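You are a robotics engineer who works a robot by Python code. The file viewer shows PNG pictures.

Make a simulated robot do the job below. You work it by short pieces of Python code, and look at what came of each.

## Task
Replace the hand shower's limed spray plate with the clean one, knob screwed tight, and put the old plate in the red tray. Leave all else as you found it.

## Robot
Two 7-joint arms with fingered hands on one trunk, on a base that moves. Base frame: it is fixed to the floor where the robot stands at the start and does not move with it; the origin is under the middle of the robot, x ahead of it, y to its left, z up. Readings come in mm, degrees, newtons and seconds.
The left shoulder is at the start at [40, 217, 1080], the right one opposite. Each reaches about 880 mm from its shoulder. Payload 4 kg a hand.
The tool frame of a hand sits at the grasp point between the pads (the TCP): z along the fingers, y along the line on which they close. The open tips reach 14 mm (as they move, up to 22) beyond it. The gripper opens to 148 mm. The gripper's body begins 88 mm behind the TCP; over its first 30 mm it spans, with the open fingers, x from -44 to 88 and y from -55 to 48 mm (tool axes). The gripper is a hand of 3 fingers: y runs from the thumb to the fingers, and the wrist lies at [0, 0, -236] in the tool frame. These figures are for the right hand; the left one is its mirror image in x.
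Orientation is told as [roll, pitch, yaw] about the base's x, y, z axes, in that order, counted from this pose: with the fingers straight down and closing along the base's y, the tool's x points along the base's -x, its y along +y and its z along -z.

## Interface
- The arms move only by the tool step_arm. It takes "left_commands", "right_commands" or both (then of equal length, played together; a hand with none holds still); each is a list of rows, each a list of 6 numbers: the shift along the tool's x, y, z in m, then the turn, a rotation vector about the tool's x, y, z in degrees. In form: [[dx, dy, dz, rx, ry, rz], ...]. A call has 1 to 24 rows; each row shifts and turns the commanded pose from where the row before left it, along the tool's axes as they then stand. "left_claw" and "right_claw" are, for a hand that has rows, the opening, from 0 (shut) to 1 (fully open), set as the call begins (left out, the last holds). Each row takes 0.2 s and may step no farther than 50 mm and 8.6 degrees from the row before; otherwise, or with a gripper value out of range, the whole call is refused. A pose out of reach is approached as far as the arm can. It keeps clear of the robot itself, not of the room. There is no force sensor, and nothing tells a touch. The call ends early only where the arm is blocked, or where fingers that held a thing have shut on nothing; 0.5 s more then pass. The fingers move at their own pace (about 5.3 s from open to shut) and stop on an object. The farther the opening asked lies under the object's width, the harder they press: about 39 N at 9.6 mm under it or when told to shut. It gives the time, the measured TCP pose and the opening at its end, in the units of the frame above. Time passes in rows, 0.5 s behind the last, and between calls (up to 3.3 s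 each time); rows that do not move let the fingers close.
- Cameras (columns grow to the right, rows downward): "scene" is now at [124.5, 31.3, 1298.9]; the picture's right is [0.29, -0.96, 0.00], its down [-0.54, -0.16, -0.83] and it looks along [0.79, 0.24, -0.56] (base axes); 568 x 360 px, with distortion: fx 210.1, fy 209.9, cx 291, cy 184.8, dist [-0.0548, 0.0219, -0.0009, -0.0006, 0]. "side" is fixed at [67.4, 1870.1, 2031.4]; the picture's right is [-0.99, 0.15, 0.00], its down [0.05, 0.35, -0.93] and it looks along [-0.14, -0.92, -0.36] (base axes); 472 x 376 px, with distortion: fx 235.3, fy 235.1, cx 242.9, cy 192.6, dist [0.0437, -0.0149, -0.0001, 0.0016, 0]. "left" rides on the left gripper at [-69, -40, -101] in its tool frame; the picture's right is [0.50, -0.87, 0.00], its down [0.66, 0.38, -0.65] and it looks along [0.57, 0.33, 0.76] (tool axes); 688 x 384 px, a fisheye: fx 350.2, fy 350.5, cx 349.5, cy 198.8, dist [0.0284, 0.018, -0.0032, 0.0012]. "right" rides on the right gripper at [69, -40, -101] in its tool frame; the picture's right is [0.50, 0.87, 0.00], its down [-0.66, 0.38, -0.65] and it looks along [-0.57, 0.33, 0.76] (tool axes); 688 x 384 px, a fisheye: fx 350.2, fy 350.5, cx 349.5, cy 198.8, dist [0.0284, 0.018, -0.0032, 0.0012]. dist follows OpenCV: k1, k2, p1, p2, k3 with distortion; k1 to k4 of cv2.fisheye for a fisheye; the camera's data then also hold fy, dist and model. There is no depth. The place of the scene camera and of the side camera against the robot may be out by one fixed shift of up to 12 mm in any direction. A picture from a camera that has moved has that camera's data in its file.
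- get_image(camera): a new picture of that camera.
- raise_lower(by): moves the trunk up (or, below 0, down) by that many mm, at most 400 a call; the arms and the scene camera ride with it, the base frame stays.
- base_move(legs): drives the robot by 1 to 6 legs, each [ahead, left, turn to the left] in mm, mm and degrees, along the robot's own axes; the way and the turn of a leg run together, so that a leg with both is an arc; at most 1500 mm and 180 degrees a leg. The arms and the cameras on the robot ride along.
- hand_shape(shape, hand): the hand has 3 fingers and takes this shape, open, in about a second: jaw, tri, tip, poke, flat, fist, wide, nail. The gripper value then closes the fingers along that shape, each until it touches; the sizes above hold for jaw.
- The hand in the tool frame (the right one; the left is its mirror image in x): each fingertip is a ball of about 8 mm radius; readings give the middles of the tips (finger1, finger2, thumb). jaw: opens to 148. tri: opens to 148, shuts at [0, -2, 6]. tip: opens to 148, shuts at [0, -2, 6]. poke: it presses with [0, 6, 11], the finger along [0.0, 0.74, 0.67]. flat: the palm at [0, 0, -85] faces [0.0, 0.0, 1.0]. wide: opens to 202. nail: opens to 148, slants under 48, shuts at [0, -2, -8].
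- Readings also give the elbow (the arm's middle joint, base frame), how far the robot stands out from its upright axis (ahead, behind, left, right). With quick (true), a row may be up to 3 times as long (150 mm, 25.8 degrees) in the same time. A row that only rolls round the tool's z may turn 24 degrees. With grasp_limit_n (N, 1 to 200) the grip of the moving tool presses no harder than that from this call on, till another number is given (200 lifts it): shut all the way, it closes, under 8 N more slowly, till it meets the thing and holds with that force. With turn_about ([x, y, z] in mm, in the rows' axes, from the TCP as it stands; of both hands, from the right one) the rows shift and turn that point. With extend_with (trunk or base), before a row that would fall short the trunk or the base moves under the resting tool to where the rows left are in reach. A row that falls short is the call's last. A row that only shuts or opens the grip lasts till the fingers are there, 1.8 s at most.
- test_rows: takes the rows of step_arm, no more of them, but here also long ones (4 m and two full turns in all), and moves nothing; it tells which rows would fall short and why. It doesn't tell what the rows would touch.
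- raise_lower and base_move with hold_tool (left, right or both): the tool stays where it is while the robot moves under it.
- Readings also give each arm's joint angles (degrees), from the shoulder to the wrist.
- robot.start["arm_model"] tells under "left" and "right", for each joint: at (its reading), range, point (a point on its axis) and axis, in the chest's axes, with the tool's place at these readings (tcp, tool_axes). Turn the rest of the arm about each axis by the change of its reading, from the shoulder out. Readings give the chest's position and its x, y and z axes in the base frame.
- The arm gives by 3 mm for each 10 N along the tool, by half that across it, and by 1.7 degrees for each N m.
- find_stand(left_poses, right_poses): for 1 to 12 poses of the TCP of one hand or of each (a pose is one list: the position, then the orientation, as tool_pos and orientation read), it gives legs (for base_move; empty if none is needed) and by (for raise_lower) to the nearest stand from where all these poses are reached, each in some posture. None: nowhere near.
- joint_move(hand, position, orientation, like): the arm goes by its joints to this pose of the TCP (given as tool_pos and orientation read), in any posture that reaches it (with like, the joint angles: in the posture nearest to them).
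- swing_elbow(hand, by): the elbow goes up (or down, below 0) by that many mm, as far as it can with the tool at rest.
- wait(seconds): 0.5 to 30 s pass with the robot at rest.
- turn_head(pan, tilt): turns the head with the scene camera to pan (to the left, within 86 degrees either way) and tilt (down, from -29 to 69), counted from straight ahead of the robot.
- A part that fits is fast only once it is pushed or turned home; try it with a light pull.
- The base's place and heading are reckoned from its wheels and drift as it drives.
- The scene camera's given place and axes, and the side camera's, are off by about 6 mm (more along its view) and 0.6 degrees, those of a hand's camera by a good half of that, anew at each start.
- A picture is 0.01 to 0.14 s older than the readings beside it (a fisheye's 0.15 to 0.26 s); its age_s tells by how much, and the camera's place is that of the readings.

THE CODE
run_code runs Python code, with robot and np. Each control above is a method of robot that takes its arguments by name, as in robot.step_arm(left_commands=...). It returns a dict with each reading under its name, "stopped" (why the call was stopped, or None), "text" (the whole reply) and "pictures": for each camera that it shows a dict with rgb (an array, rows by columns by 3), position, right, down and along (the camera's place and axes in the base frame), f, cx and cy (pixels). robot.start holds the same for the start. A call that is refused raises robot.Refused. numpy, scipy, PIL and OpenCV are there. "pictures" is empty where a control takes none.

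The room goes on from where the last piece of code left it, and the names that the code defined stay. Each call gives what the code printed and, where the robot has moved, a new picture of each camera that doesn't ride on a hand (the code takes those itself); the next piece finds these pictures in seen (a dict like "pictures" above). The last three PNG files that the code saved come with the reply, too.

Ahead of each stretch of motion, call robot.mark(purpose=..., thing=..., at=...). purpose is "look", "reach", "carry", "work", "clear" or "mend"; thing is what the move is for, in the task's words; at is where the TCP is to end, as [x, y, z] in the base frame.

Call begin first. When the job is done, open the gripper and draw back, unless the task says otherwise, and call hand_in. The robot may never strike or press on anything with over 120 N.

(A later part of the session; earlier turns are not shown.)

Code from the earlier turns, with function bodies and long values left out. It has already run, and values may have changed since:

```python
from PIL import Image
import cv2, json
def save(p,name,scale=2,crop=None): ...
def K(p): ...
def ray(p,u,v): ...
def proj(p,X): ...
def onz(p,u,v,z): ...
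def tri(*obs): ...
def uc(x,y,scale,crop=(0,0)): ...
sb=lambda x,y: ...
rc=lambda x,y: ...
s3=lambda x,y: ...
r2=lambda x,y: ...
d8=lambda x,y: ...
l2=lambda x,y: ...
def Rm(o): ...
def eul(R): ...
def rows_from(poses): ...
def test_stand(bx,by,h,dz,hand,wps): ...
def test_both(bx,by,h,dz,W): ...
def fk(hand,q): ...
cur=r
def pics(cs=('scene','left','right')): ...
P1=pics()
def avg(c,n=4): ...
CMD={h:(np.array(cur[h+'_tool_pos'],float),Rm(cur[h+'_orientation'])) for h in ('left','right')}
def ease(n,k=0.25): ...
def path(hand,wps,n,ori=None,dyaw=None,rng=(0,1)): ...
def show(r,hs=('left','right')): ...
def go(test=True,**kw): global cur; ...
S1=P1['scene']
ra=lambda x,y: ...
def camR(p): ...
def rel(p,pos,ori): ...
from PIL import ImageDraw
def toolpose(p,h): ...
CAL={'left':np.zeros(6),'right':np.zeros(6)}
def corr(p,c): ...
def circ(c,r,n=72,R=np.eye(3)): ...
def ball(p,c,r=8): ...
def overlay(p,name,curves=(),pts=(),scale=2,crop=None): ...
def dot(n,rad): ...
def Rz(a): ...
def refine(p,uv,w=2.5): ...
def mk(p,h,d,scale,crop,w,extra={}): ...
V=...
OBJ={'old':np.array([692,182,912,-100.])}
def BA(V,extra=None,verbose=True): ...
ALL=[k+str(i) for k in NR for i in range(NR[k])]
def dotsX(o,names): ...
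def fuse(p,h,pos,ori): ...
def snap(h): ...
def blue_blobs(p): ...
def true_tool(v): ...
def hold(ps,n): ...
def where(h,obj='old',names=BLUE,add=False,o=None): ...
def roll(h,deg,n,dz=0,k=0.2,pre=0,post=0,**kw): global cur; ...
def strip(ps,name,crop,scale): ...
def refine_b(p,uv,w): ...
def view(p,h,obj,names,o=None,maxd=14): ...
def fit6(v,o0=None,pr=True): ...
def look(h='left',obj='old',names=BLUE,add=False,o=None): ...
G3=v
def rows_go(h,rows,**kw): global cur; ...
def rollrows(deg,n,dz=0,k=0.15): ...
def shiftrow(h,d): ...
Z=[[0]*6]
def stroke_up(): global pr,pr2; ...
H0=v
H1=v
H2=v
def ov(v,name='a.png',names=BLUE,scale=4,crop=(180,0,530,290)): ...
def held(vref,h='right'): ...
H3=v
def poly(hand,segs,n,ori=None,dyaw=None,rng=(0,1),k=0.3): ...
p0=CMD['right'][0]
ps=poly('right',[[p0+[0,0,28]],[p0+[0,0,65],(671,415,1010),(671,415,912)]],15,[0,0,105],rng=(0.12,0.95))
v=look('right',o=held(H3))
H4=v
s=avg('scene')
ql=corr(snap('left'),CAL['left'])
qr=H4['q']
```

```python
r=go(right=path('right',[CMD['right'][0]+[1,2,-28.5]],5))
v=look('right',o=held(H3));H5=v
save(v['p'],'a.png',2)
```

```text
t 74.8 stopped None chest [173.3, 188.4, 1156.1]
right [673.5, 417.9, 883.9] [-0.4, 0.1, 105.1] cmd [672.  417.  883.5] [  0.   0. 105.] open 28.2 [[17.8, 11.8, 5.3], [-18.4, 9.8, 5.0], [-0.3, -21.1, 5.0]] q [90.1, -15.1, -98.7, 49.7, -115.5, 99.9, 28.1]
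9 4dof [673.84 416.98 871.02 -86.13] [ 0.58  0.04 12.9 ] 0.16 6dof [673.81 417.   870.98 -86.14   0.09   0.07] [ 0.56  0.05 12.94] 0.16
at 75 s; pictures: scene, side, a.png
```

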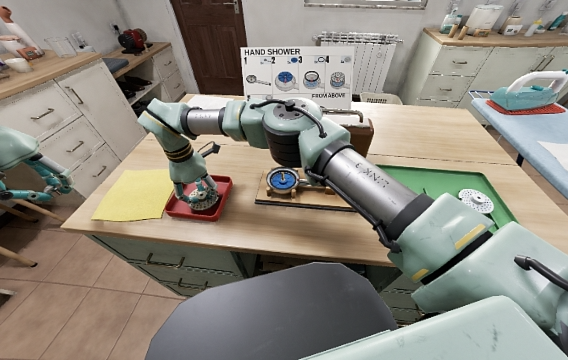

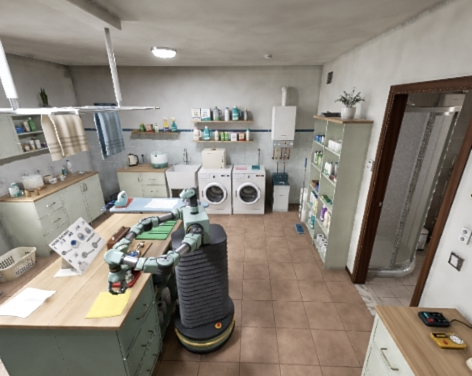

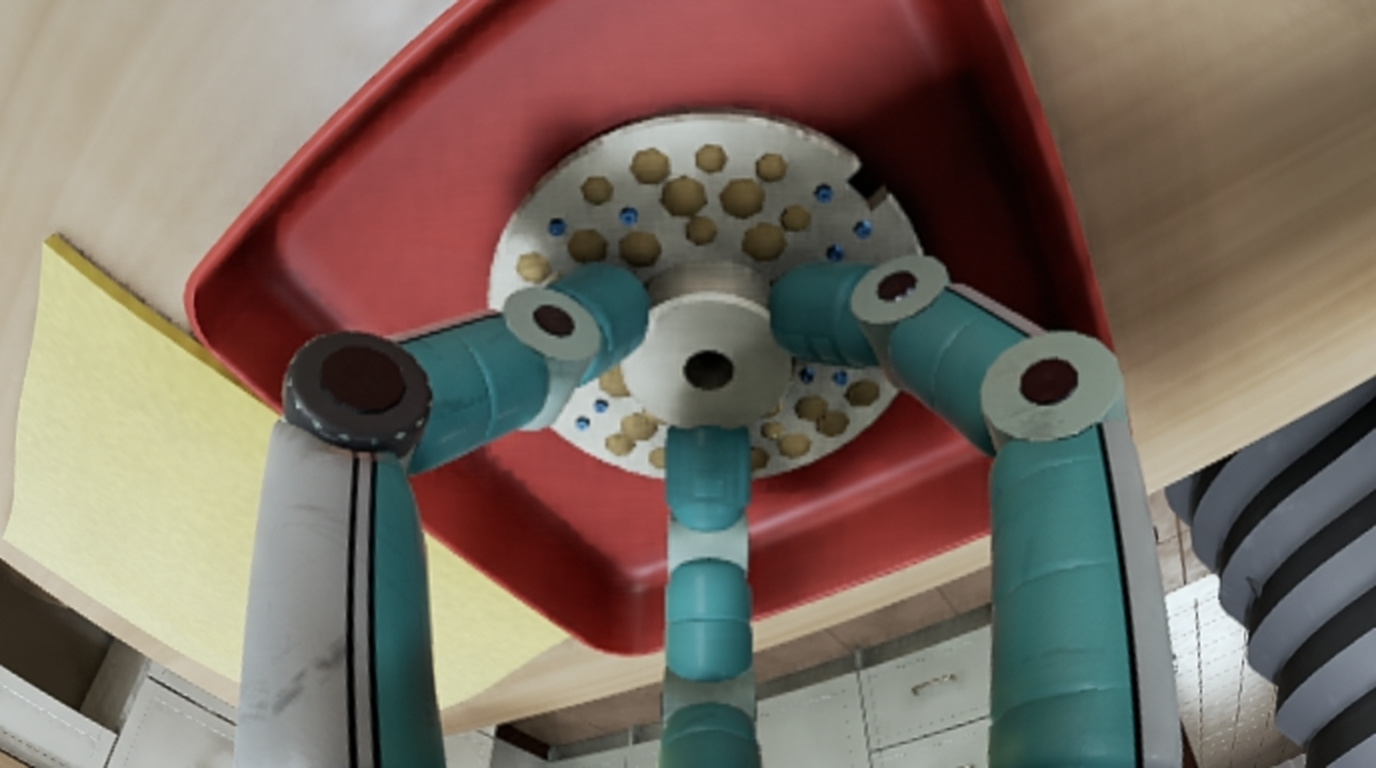

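```python
robot.mark(purpose='clear',thing='limed spray plate in the red tray',at=[673,417,882])
r=rows_go('right',shiftrow('right',[0,0,-2])+Z*2,right_claw=48/148)
v=look('right',o=held(H3));save(v['p'],'b.png',1.5)
p0=CMD['right'][0];e0=eul(CMD['right'][1])
ps=poly('right',[[p0+[0,0,20]],[p0+[0,0,100],(665,330,985),(650,200,988)],[(625,-50,992),(594,-380,1000),(594,-380,945)]],24,k=0.2)
w=np.ones(24);w[0]=w[-1]=0.55;w=np.r_[0,np.cumsum(w)/w.sum()]
ps=[(p,Rm([0,0,e0[2]-194*s])) for (p,_),s in zip(ps,w)]
rw=np.array(rows_from(ps));print(np.linalg.norm(rw[:,:3],axis=1).max()*1000,np.linalg.norm(rw[:,3:],axis=1).max())
robot.mark(purpose='reach',thing='clean spray plate',at=[594,-380,892])
r=go(right=ps)
pn=snap('right');save(pn,'a.png',2)
```

```text
t 76.1 stopped None chest [173.0, 188.3, 1156.1]
right [674.1, 418.2, 883.8] [-0.4, 0.1, 105.1] cmd [672.  417.  881.5] [  0.   0. 105.] open 52.1 [[31.8, 17.9, 5.0], [-30.7, 17.4, 5.1], [0.0, -31.2, 6.4]] q [89.9, -15.2, -98.8, 49.5, -115.5, 99.8, 28.1]
8 4dof [673.08 417.72 870.56 -85.96] [ 0.36  0.2  12.66] 0.1 6dof [673.08 417.71 870.57 -85.98   0.02  -0.11] [ 0.37  0.2  12.65] 0.09
42.68717570748409 8.398268398268417
t 77.0 stopped stopped in row 2 (right hand): the held thing left the tool; the commanded pose is now the measured one chest [173.1, 188.3, 1156.1]
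right [672.7, 418.3, 903.8] [-0.1, 0.2, 96.0] cmd [ 594. -380.  945.] [  0.   0. -89.] open 47.7 [[28.0, 15.7, 6.5], [-27.8, 15.7, 5.9], [0.0, -31.1, 5.9]] q [91.8, -15.1, -97.8, 50.1, -115.5, 102.1, 36.6]
at 77 s; pictures: scene, side, b.png, a.png
```

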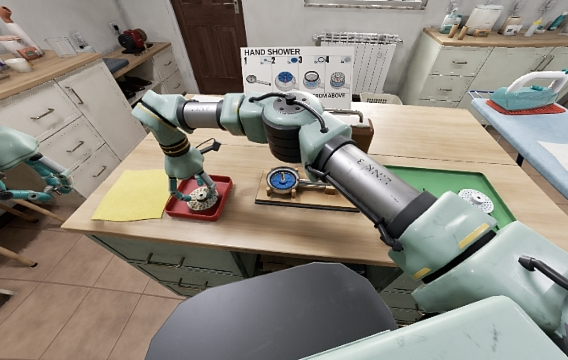

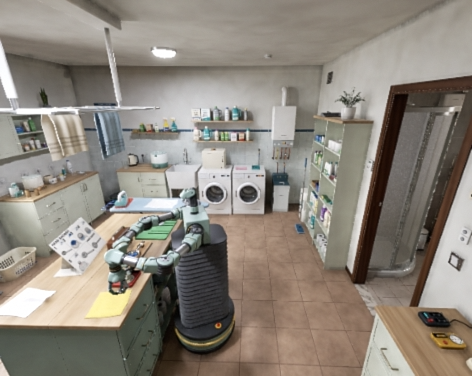

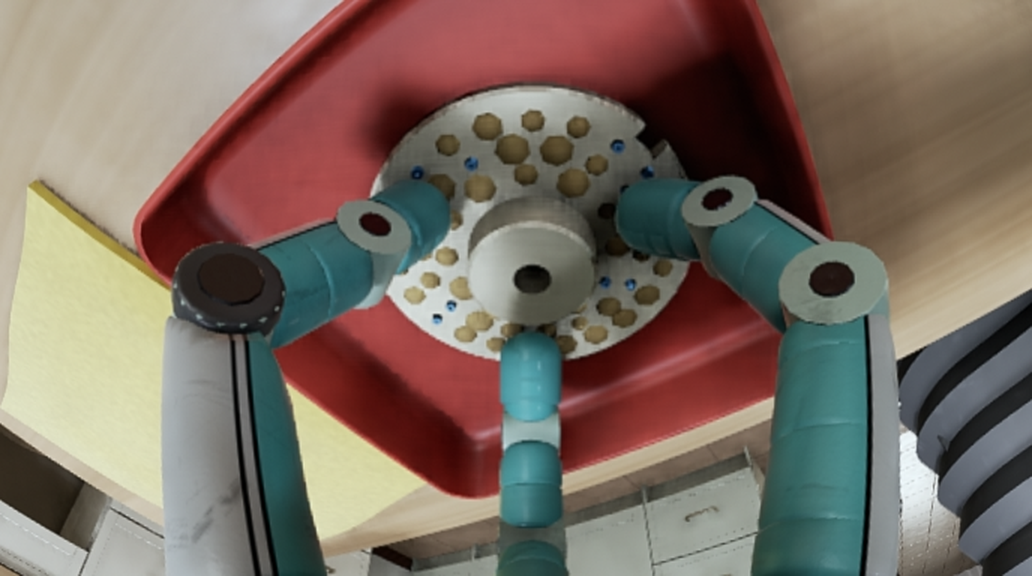

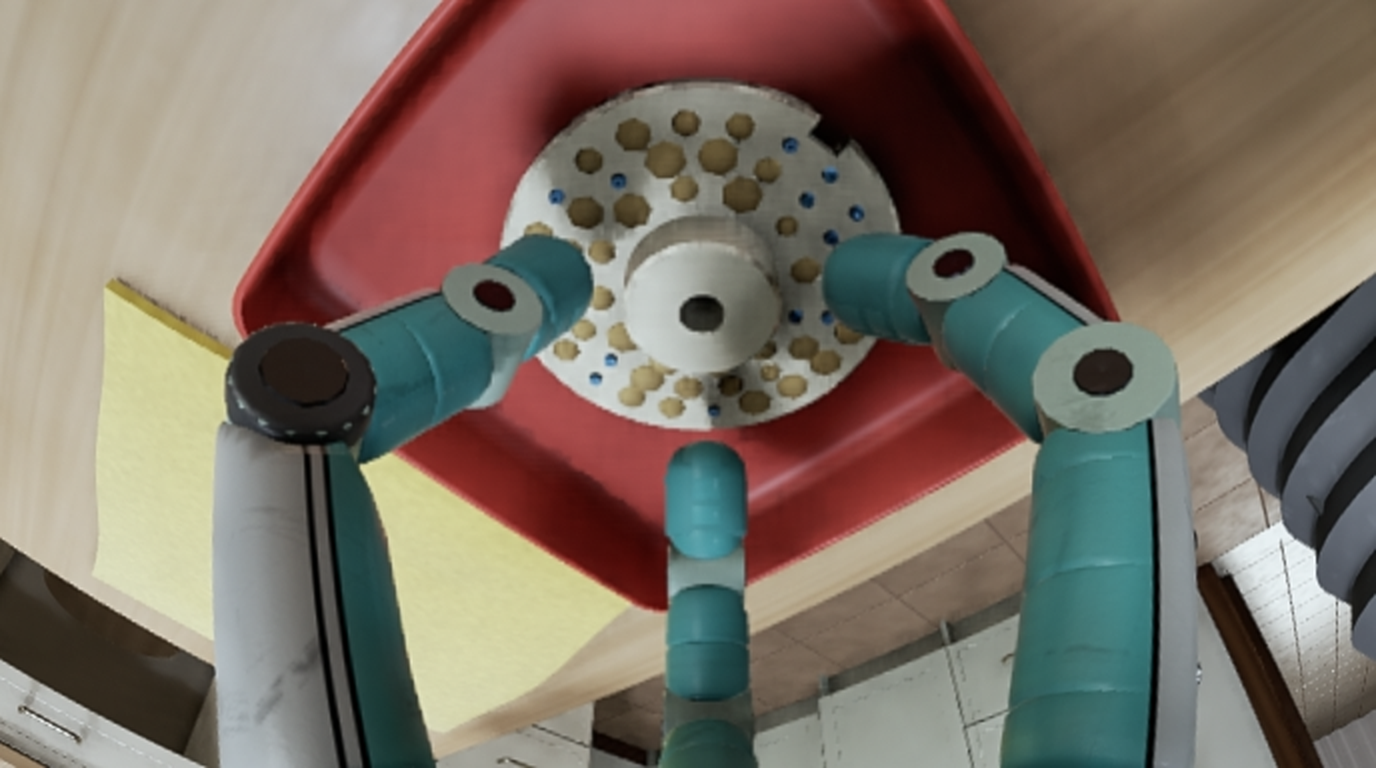

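```python
t,R=toolpose(pn,'right');CMD['right']=(t,R);print(t,eul(R))
p0=CMD['right'][0];e0=eul(CMD['right'][1])
ps=poly('right',[[p0+[0,0,80],(665,330,985),(650,200,988)],[(625,-50,992),(594,-380,1000),(594,-380,940)]],24,k=0.25)
w=np.ones(24);w[0]=w[-1]=0.4;w[1]=w[-2]=0.8;w=np.r_[0,np.cumsum(w)/w.sum()]
ps=[(p,Rm(e0+(np.array([0,0,-89])-e0)*s)) for (p,_),s in zip(ps,w)]
rw=np.array(rows_from(ps));print(np.linalg.norm(rw[:,:3],axis=1).max()*1000,np.linalg.norm(rw[:,3:],axis=1).max())
r=go(right=ps)
pn=snap('right');OBJ['new']=np.array([594,-380,878,79.7])
overlay(corr(pn,CAL['right']),'a.png',[],dotsX(OBJ['new'],ALL),scale=4,crop=(180,0,530,290));
```

```text
[672.43 418.09 902.96] [-0.11  0.14 96.03]
43.66861880615452 8.260223918932471
t 83.2 stopped None chest [172.5, 185.4, 1155.8]
right [593.9, -380.7, 938.7] [0.2, 0.4, -89.2] cmd [ 594. -380.  940.] [  0.   0. -89.] open 48.0 [[27.3, 16.0, 6.6], [-27.8, 15.7, 5.9], [0.0, -31.1, 5.9]] q [90.1, 93.5, -86.1, 90.5, -127.7, 114.8, 147.5]
at 83 s; pictures: scene, side, a.png
```

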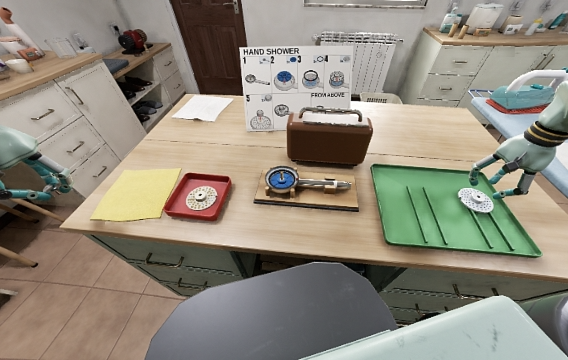

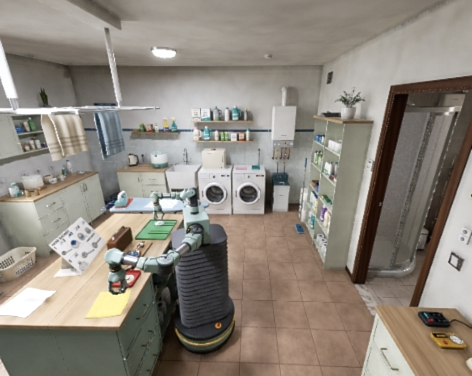

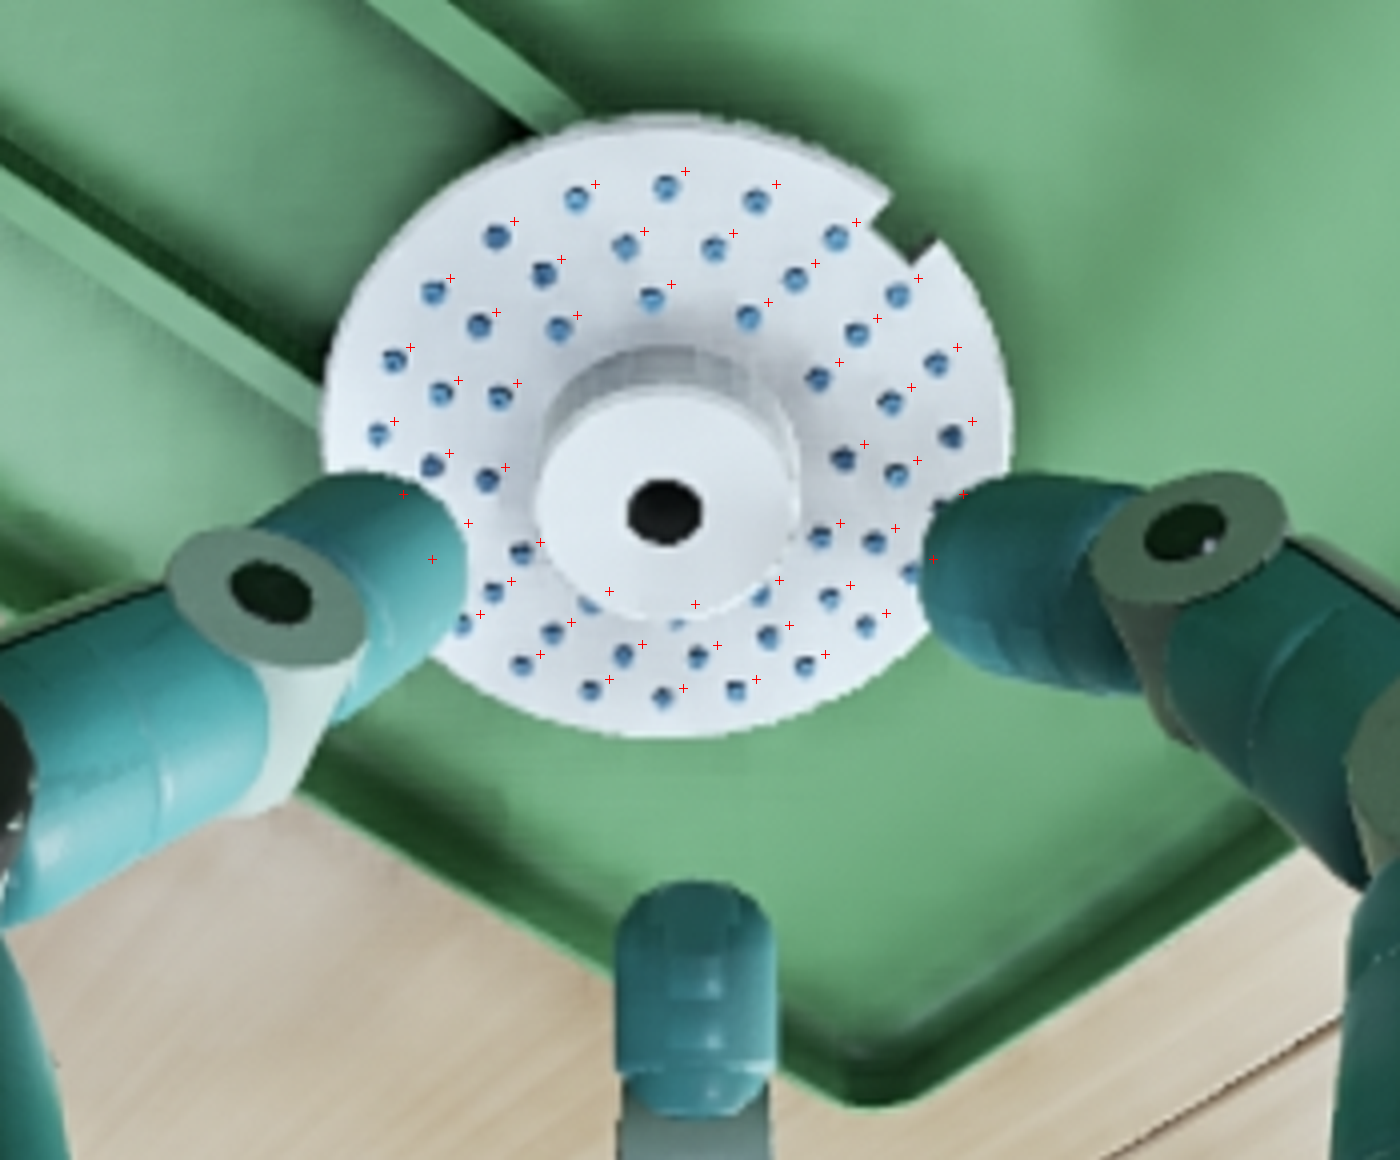

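```python
v=look('right','new',ALL);N0=v;ov(v,names=ALL)
OBJ['new']=v['fit'][:4].copy()
t,R=toolpose(v['p'],'right');print(t,eul(R),v['fit'][:3]-t)
s=avg('scene');save(s,'b.png',9,(235,40,380,140));save(s,'c.png',7,(160,155,365,225))
```

```text
45 4dof [ 592.97 -383.02  878.02   79.22] [-2.84 -2.18 59.71] 0.18 6dof [ 593.   -383.07  877.91   79.23   -0.14   -0.13] [-2.89 -2.16 59.82] 0.18
[ 594.97 -380.56  937.75] [  0.14   0.39 -89.1 ] [ -1.97  -2.51 -59.84]
at 83 s; pictures: a.png, b.png, c.png
```

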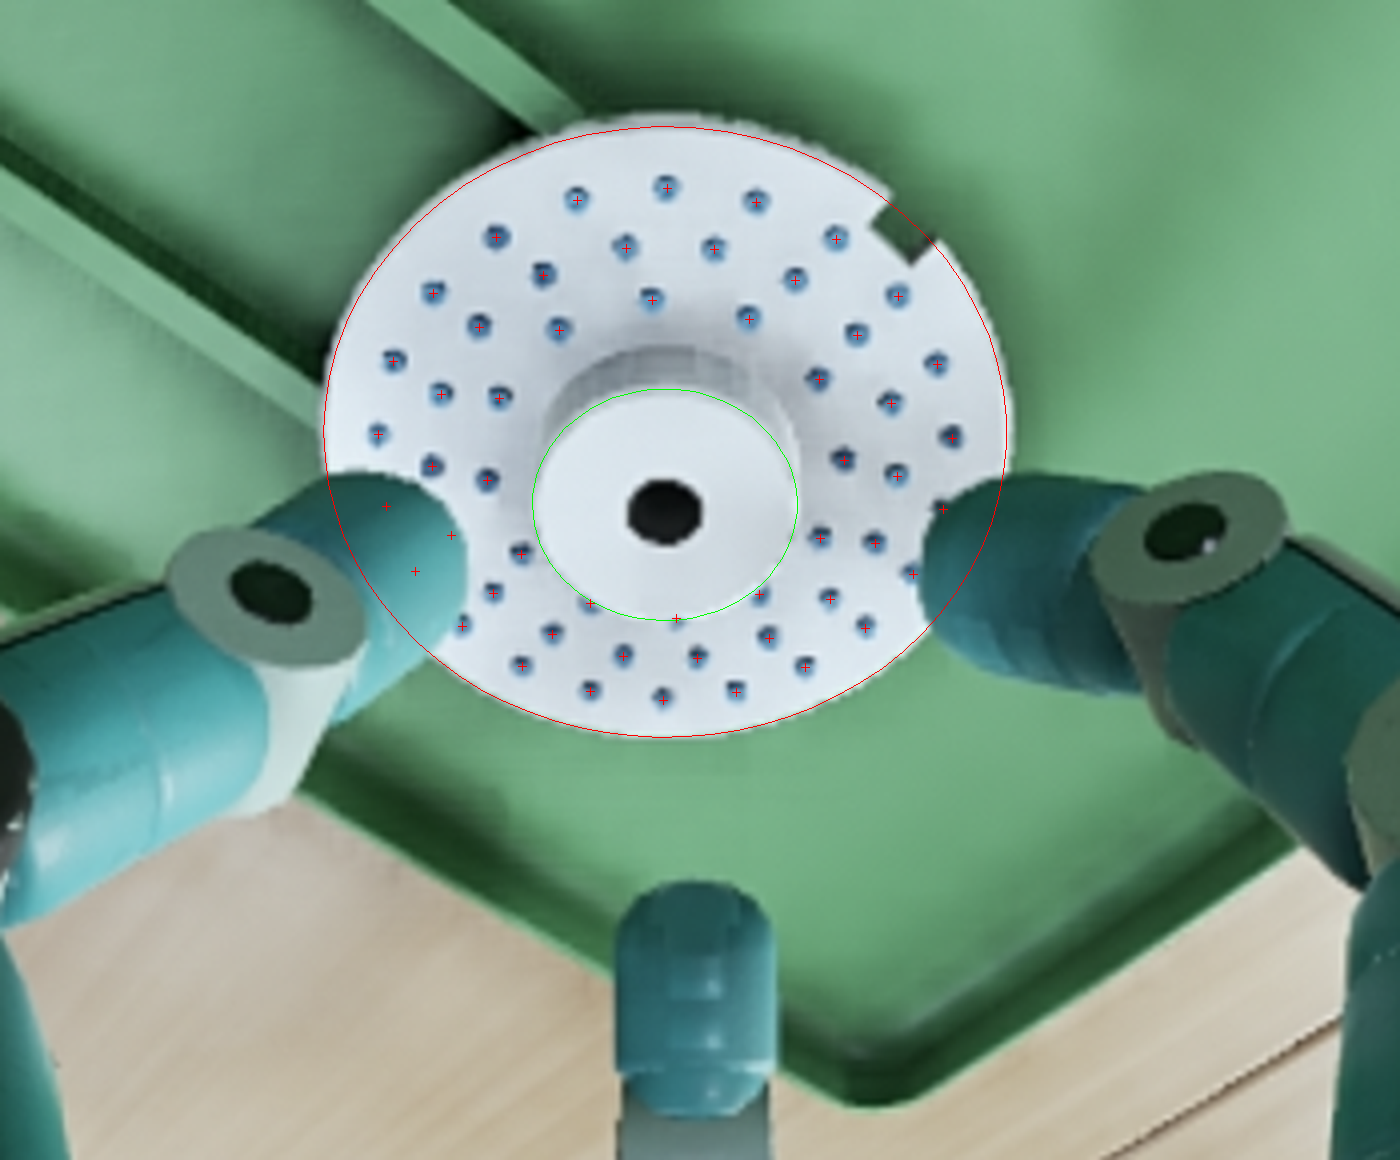

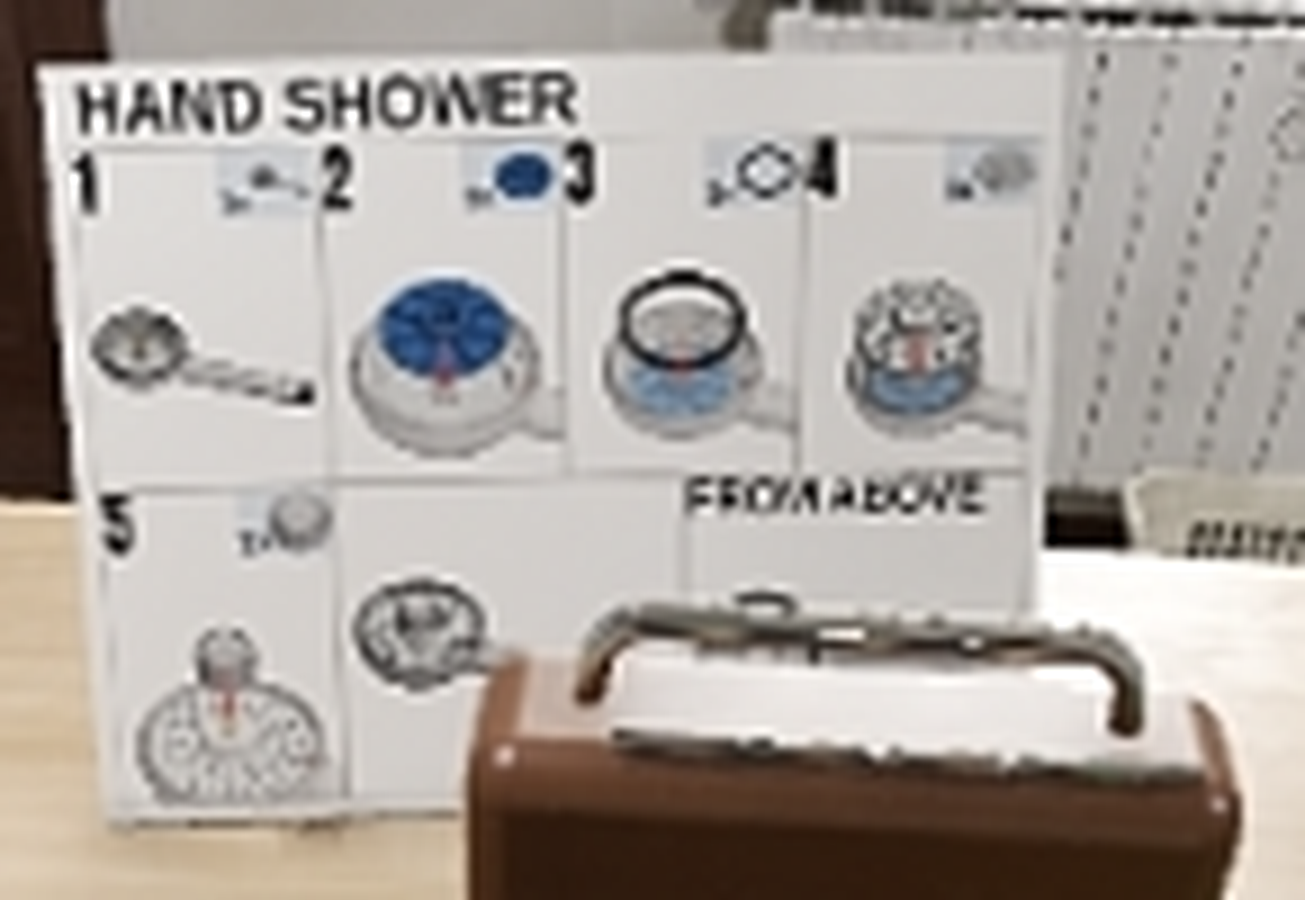

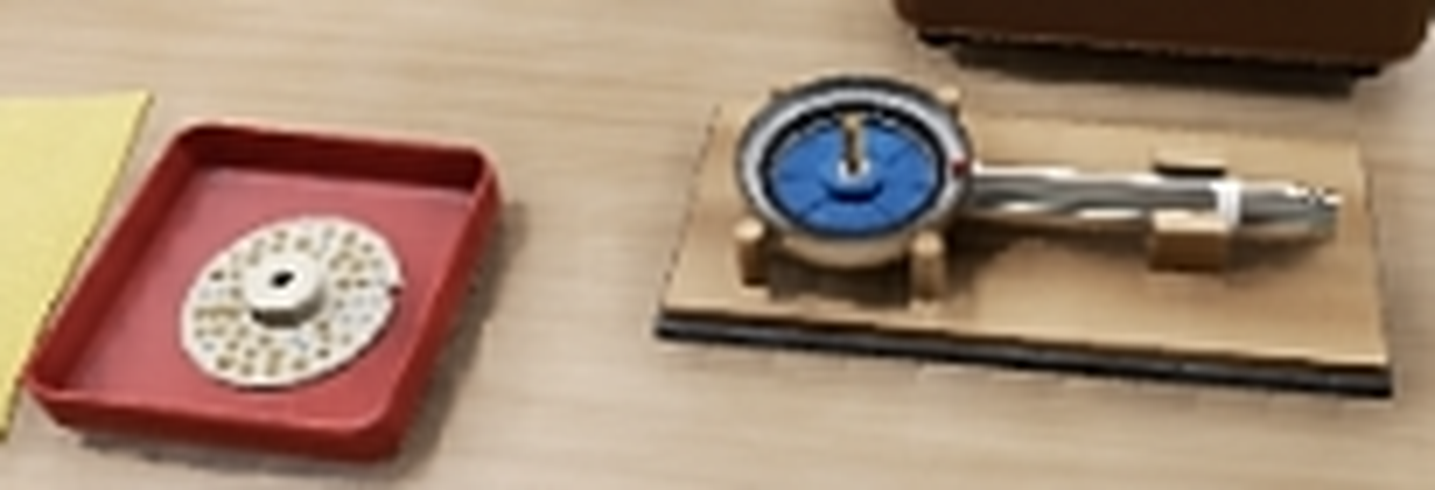

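```python
p0=CMD['right'][0]
r=go(right=path('right',[p0+[-2,-3,-20],p0+[-2,-3,-44.5]],5,[-0.15,-0.35,-90.2]),right_claw=43/148)
v=look('right','new',ALL);N1=v;ov(v,names=ALL,scale=3)
t,R=toolpose(v['p'],'right');print(t,eul(R),v['fit'][:3]-t)
```

```text
t 84.8 stopped None chest [172.4, 185.4, 1155.8]
right [591.5, -383.9, 895.6] [-0.2, -0.1, -90.0] cmd [ 592.  -383.   895.5] [ -0.15  -0.35 -90.2 ] open 43.6 [[25.7, 15.0, 5.7], [-26.0, 14.3, 6.7], [-0.1, -29.5, 6.5]] q [86.1, 93.8, -90.7, 90.5, -122.1, 103.1, 154.0]
31 4dof [ 593.08 -382.56  878.53   79.29] [ 1.11  1.23 16.11] 0.12 6dof [ 593.1  -382.59  878.48   79.29   -0.06   -0.05] [ 1.08  1.25 16.16] 0.11
[ 591.9  -383.63  894.65] [ -0.17  -0.13 -89.99] [  1.2    1.05 -16.17]
at 85 s; pictures: scene, side, a.png
```

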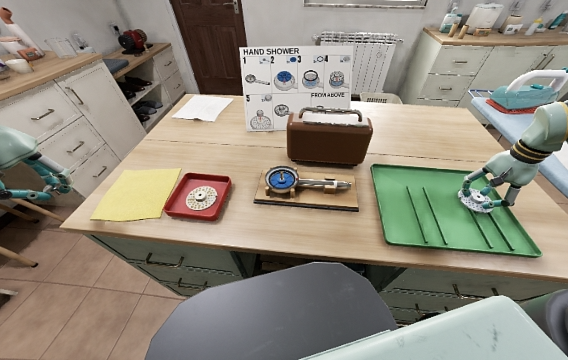

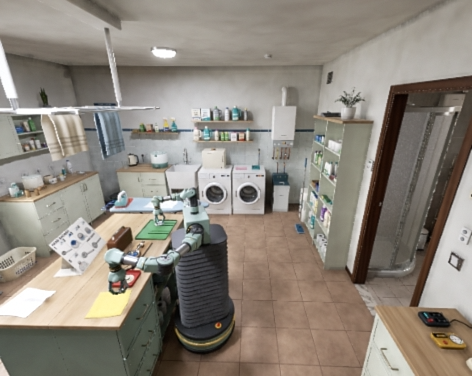

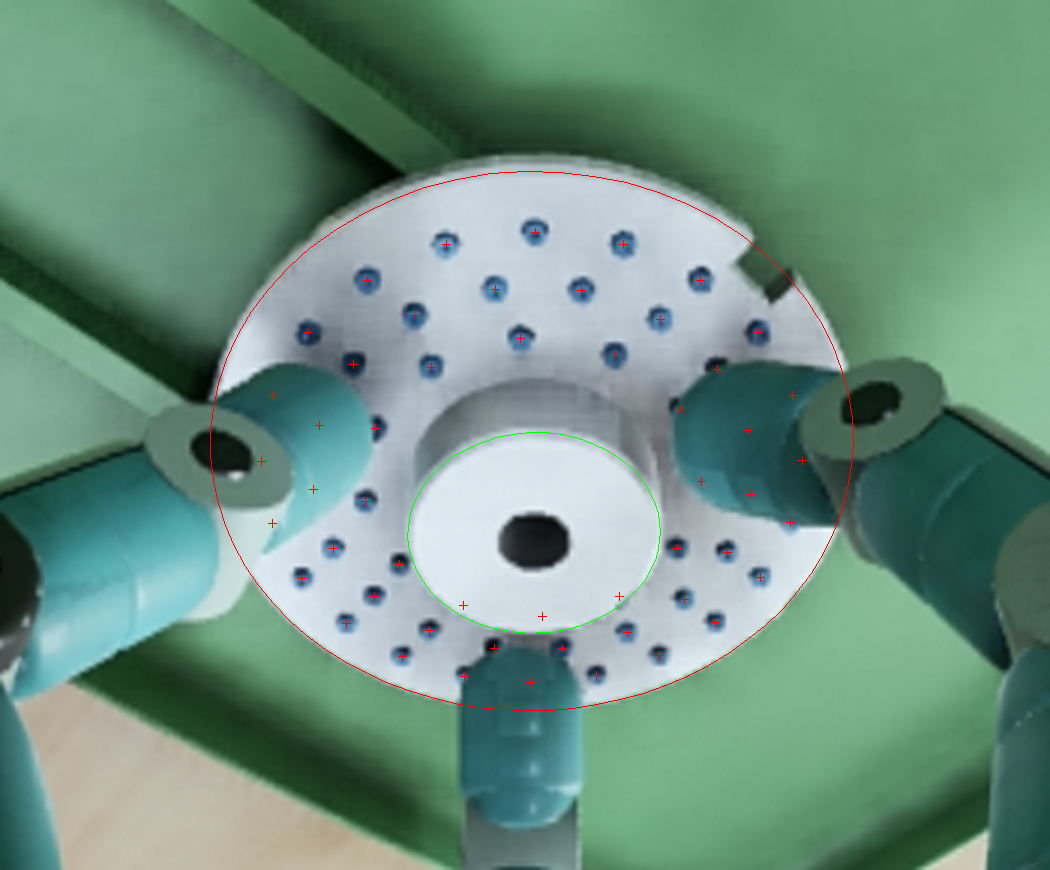

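```python
r=rows_go('right',shiftrow('right',[1.1,0.5,-1.2])+Z*3,right_claw=18/148,grasp_limit_n=15)
v=look('right','new',ALL);N2=v;ov(v,names=ALL,scale=3)
```

```text
t 85.9 stopped None chest [172.5, 185.3, 1155.7]
right [592.9, -383.7, 894.2] [-0.2, -0.1, -90.0] cmd [ 593.1 -382.5  894.3] [ -0.15  -0.35 -90.2 ] open 30.2 [[19.0, 10.9, 5.1], [-19.4, 10.0, 4.8], [0.4, -20.7, 5.0]] q [86.0, 93.6, -90.8, 90.3, -121.9, 102.8, 154.0]
31 4dof [ 593.19 -382.98  879.87   78.18] [ 0.79  0.08 13.96] 0.37 6dof [ 593.25 -383.07  879.73   78.14   -0.52    0.11] [ 0.69  0.15 14.1 ] 0.35
at 86 s; pictures: scene, side, a.png
```

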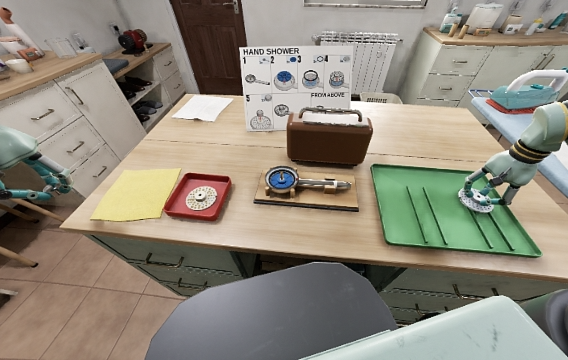

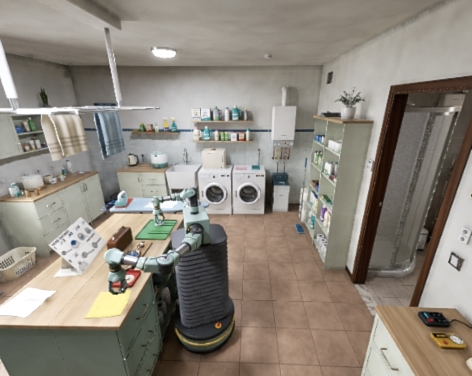

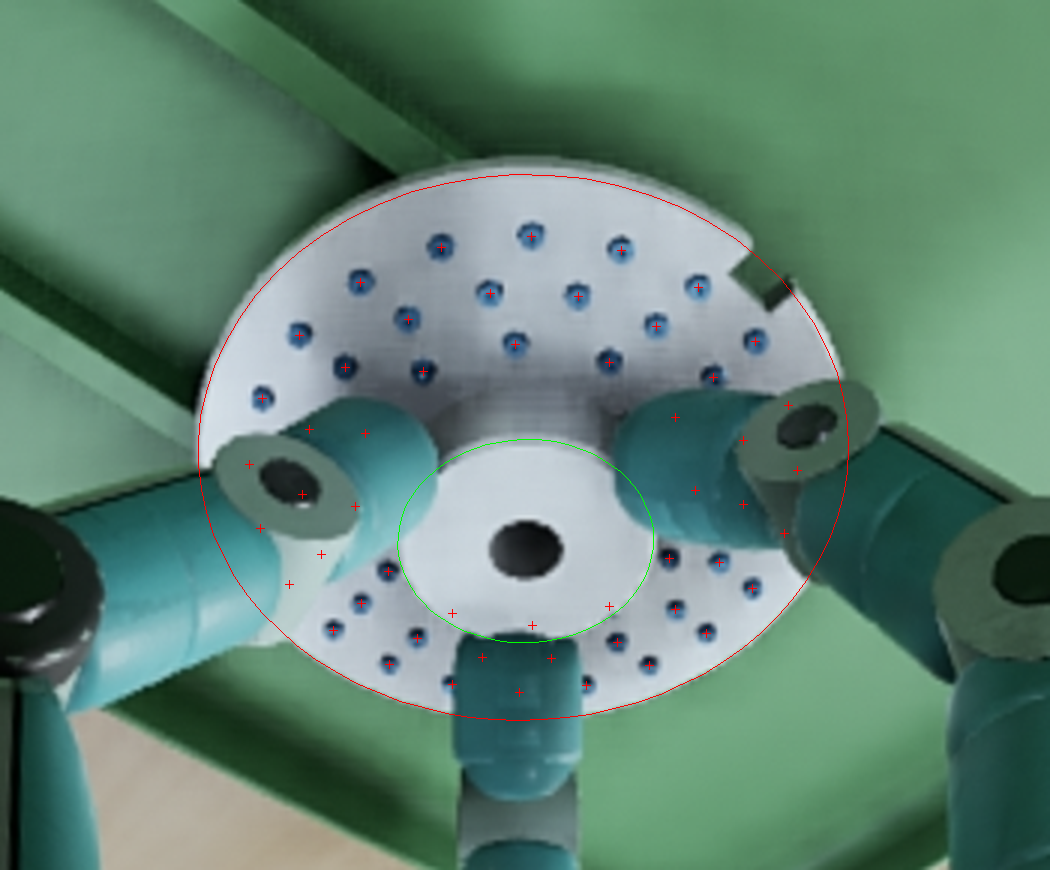

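```python
robot.mark(purpose='carry',thing='clean spray plate to the hand shower',at=[694,178,927])
p0=CMD['right'][0];e0=eul(CMD['right'][1])
ps=poly('right',[[p0+[0,0,15]],[p0+[0,0,90],(615,-250,985),(640,-110,992)],[(665,30,999),(692.7,177.3,1010),(692.7,177.3,967)]],24,k=0.35)
w=np.ones(24);w[0]=0.1;w[-1]=0.3;w[1]=0.6;w[-2]=0.7;w=np.r_[0,np.cumsum(w)/w.sum()]
ps=[(p,Rm(e0+(np.array([0.1,-0.2,91.3])-e0)*s)) for (p,_),s in zip(ps,w)]
rw=np.array(rows_from(ps));print(np.linalg.norm(rw[:,:3],axis=1).max()*1000,np.linalg.norm(rw[:,3:],axis=1).max())
r=go(right=ps)
v=look('right','new',ALL,o=held(N2));N3=v;ov(v,names=ALL)
t,R=toolpose(v['p'],'right');print(t,eul(R))
```

```text
35.1067839876328 8.364134778636343
t 92.0 stopped None chest [173.3, 186.5, 1158.1]
right [693.9, 178.1, 967.1] [-0.1, -0.2, 91.1] cmd [692.7 177.3 967. ] [ 0.1 -0.2 91.3] open 30.3 [[18.9, 10.1, 4.9], [-19.4, 10.0, 4.8], [0.4, -20.7, 5.0]] q [97.6, 24.8, -92.8, 93.4, -118.4, 108.9, 41.9]
28 4dof [693.47 177.24 952.81 259.17] [ 0.82  0.12 13.75] 0.16 6dof [693.45 177.26 952.77 259.21  -0.06   0.23] [ 0.79  0.14 13.79] 0.14
[693.55 178.02 966.56] [-0.1  -0.18 91.08]
at 92 s; pictures: scene, side, a.png
```

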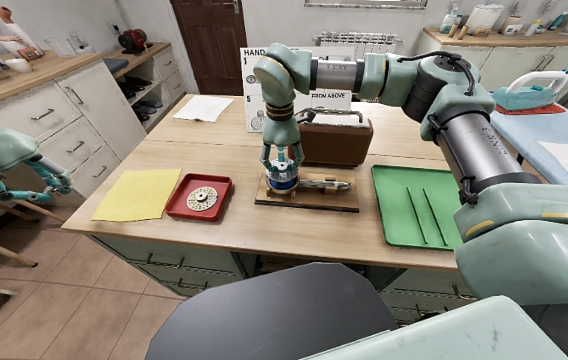

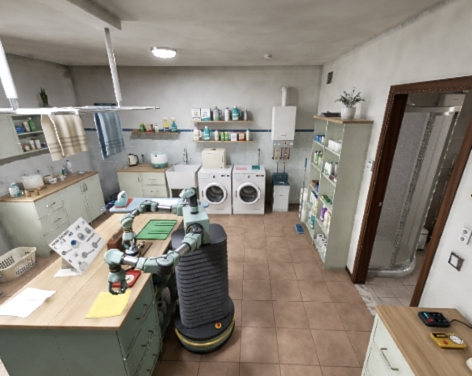

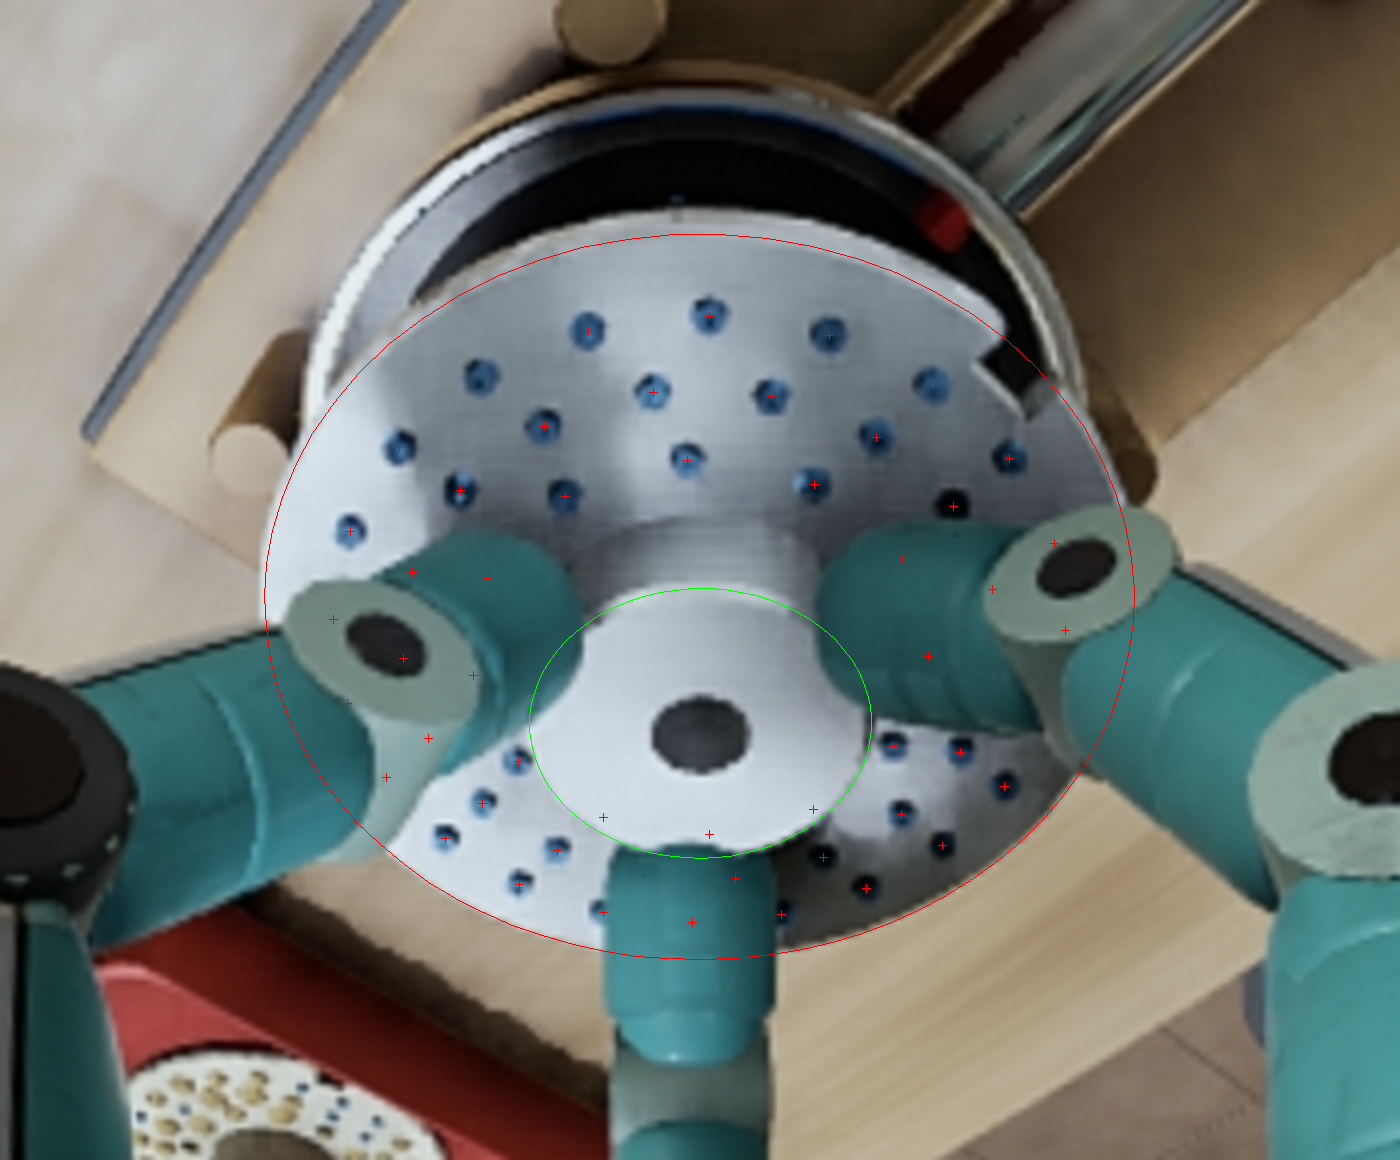

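```python
def ortho(q,c,ang=0,half=62,res=8):
    g=(np.arange(2*half*res)+0.5)/res-half;U,W=np.meshgrid(g,-g)
    X=np.c_[U.ravel(),W.ravel(),0*U.ravel()]@Rz(ang).T+c
    uv=proj(q,X).astype(np.float32).reshape(U.shape+(2,))
    return cv2.remap(q['rgb'],uv[...,0],uv[...,1],cv2.INTER_CUBIC)
def orim(q,c,ang,radii=(45.5,48),half=62,res=6):
    im=Image.fromarray(ortho(q,c,0,half,res));d=ImageDraw.Draw(im);m=half*res
    for r in radii: d.ellipse([m-r*res,m-r*res,m+r*res,m+r*res],outline='lime')
    d.line([m,m,m+60*res*np.cos(np.radians(ang)),m-60*res*np.sin(np.radians(ang))],fill='yellow')
    return im
def tile(ims,name,nc=2):
    w,h=ims[0].size;o=Image.new('RGB',(w*nc,h*((len(ims)+nc-1)//nc)))
    for i,m in enumerate(ims): o.paste(m,(i%nc*w,i//nc*h))
    o.save(name)
zr=1.0
tile([orim(H0['q'],H0['fit'][:3]+[0,0,zr],H0['fit'][3]),orim(H1['q'],H1['fit'][:3]+[0,0,zr],H1['fit'][3]),orim(H3['q'],np.r_[H3['fit'][:2],912.2+zr],H3['fit'][3]),orim(N3['q'],np.r_[N3['fit'][:2],912.2+zr],N3['fit'][3])],'a.png')
```

```text
at 92 s; pictures: a.png
```

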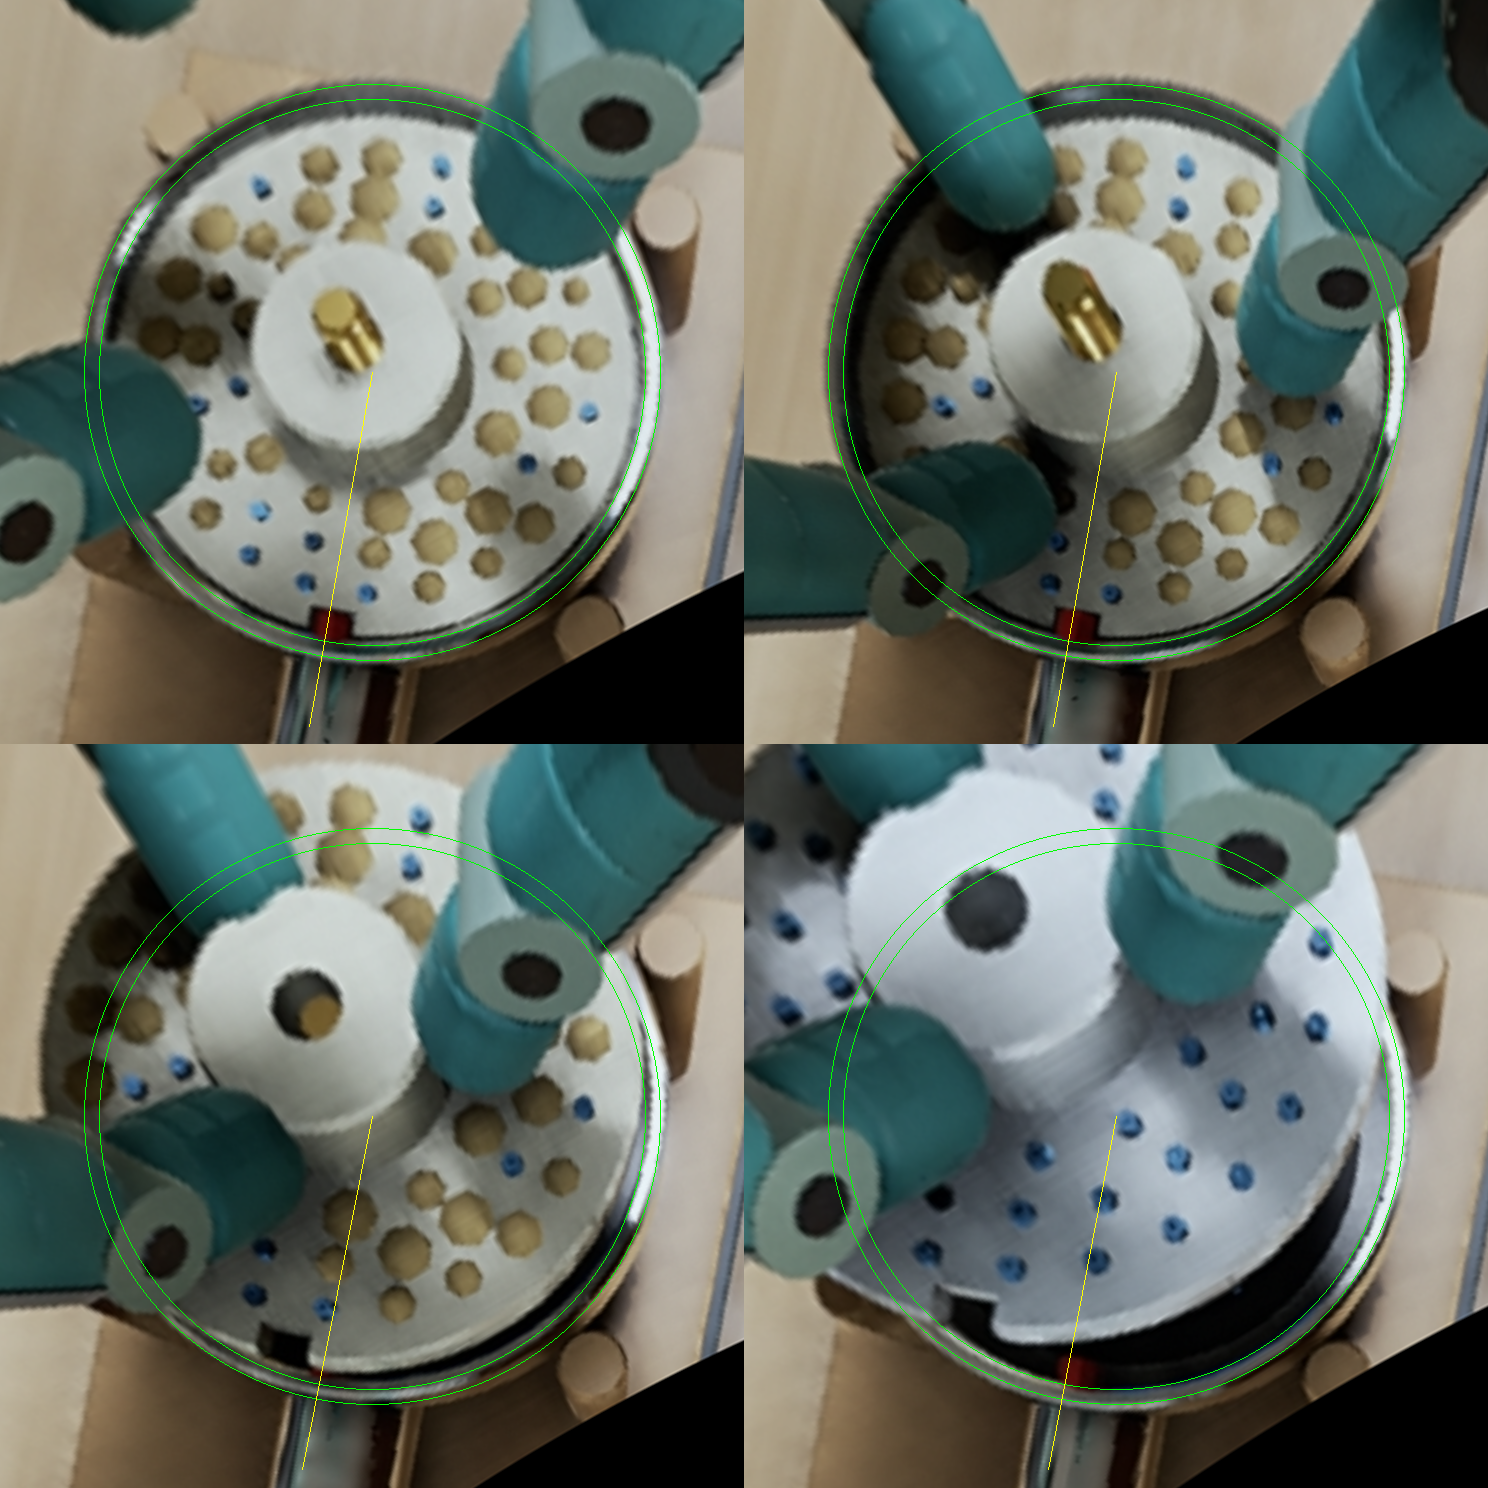

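```python
def polar(q,c,a0=-135,a1=20,r0=38,r1=54):
    A,Rr=np.meshgrid(np.radians(np.arange(a0,a1,0.1)),np.arange(r0,r1,0.05))
    X=np.c_[(Rr*np.cos(A)).ravel(),(Rr*np.sin(A)).ravel(),0*A.ravel()]+c
    uv=proj(q,X).astype(np.float32).reshape(A.shape+(2,))
    return cv2.remap(q['rgb'],uv[...,0],uv[...,1],cv2.INTER_CUBIC)
def polim(v,z):
    im=Image.fromarray(polar(v['q'],np.r_[v['fit'][:2],z+1]));d=ImageDraw.Draw(im)
    for r in (45,49): d.line([0,(r-38)*20,im.width,(r-38)*20],fill='lime')
    a=((v['fit'][3]+180)%360-180+135)*10;d.line([a,0,a,im.height],fill='yellow');return im
tile([polim(H0,H0['fit'][2]),polim(H1,H1['fit'][2]),polim(N3,912.2)],'a.png',1)
```

```text
at 92 s; pictures: a.png
```

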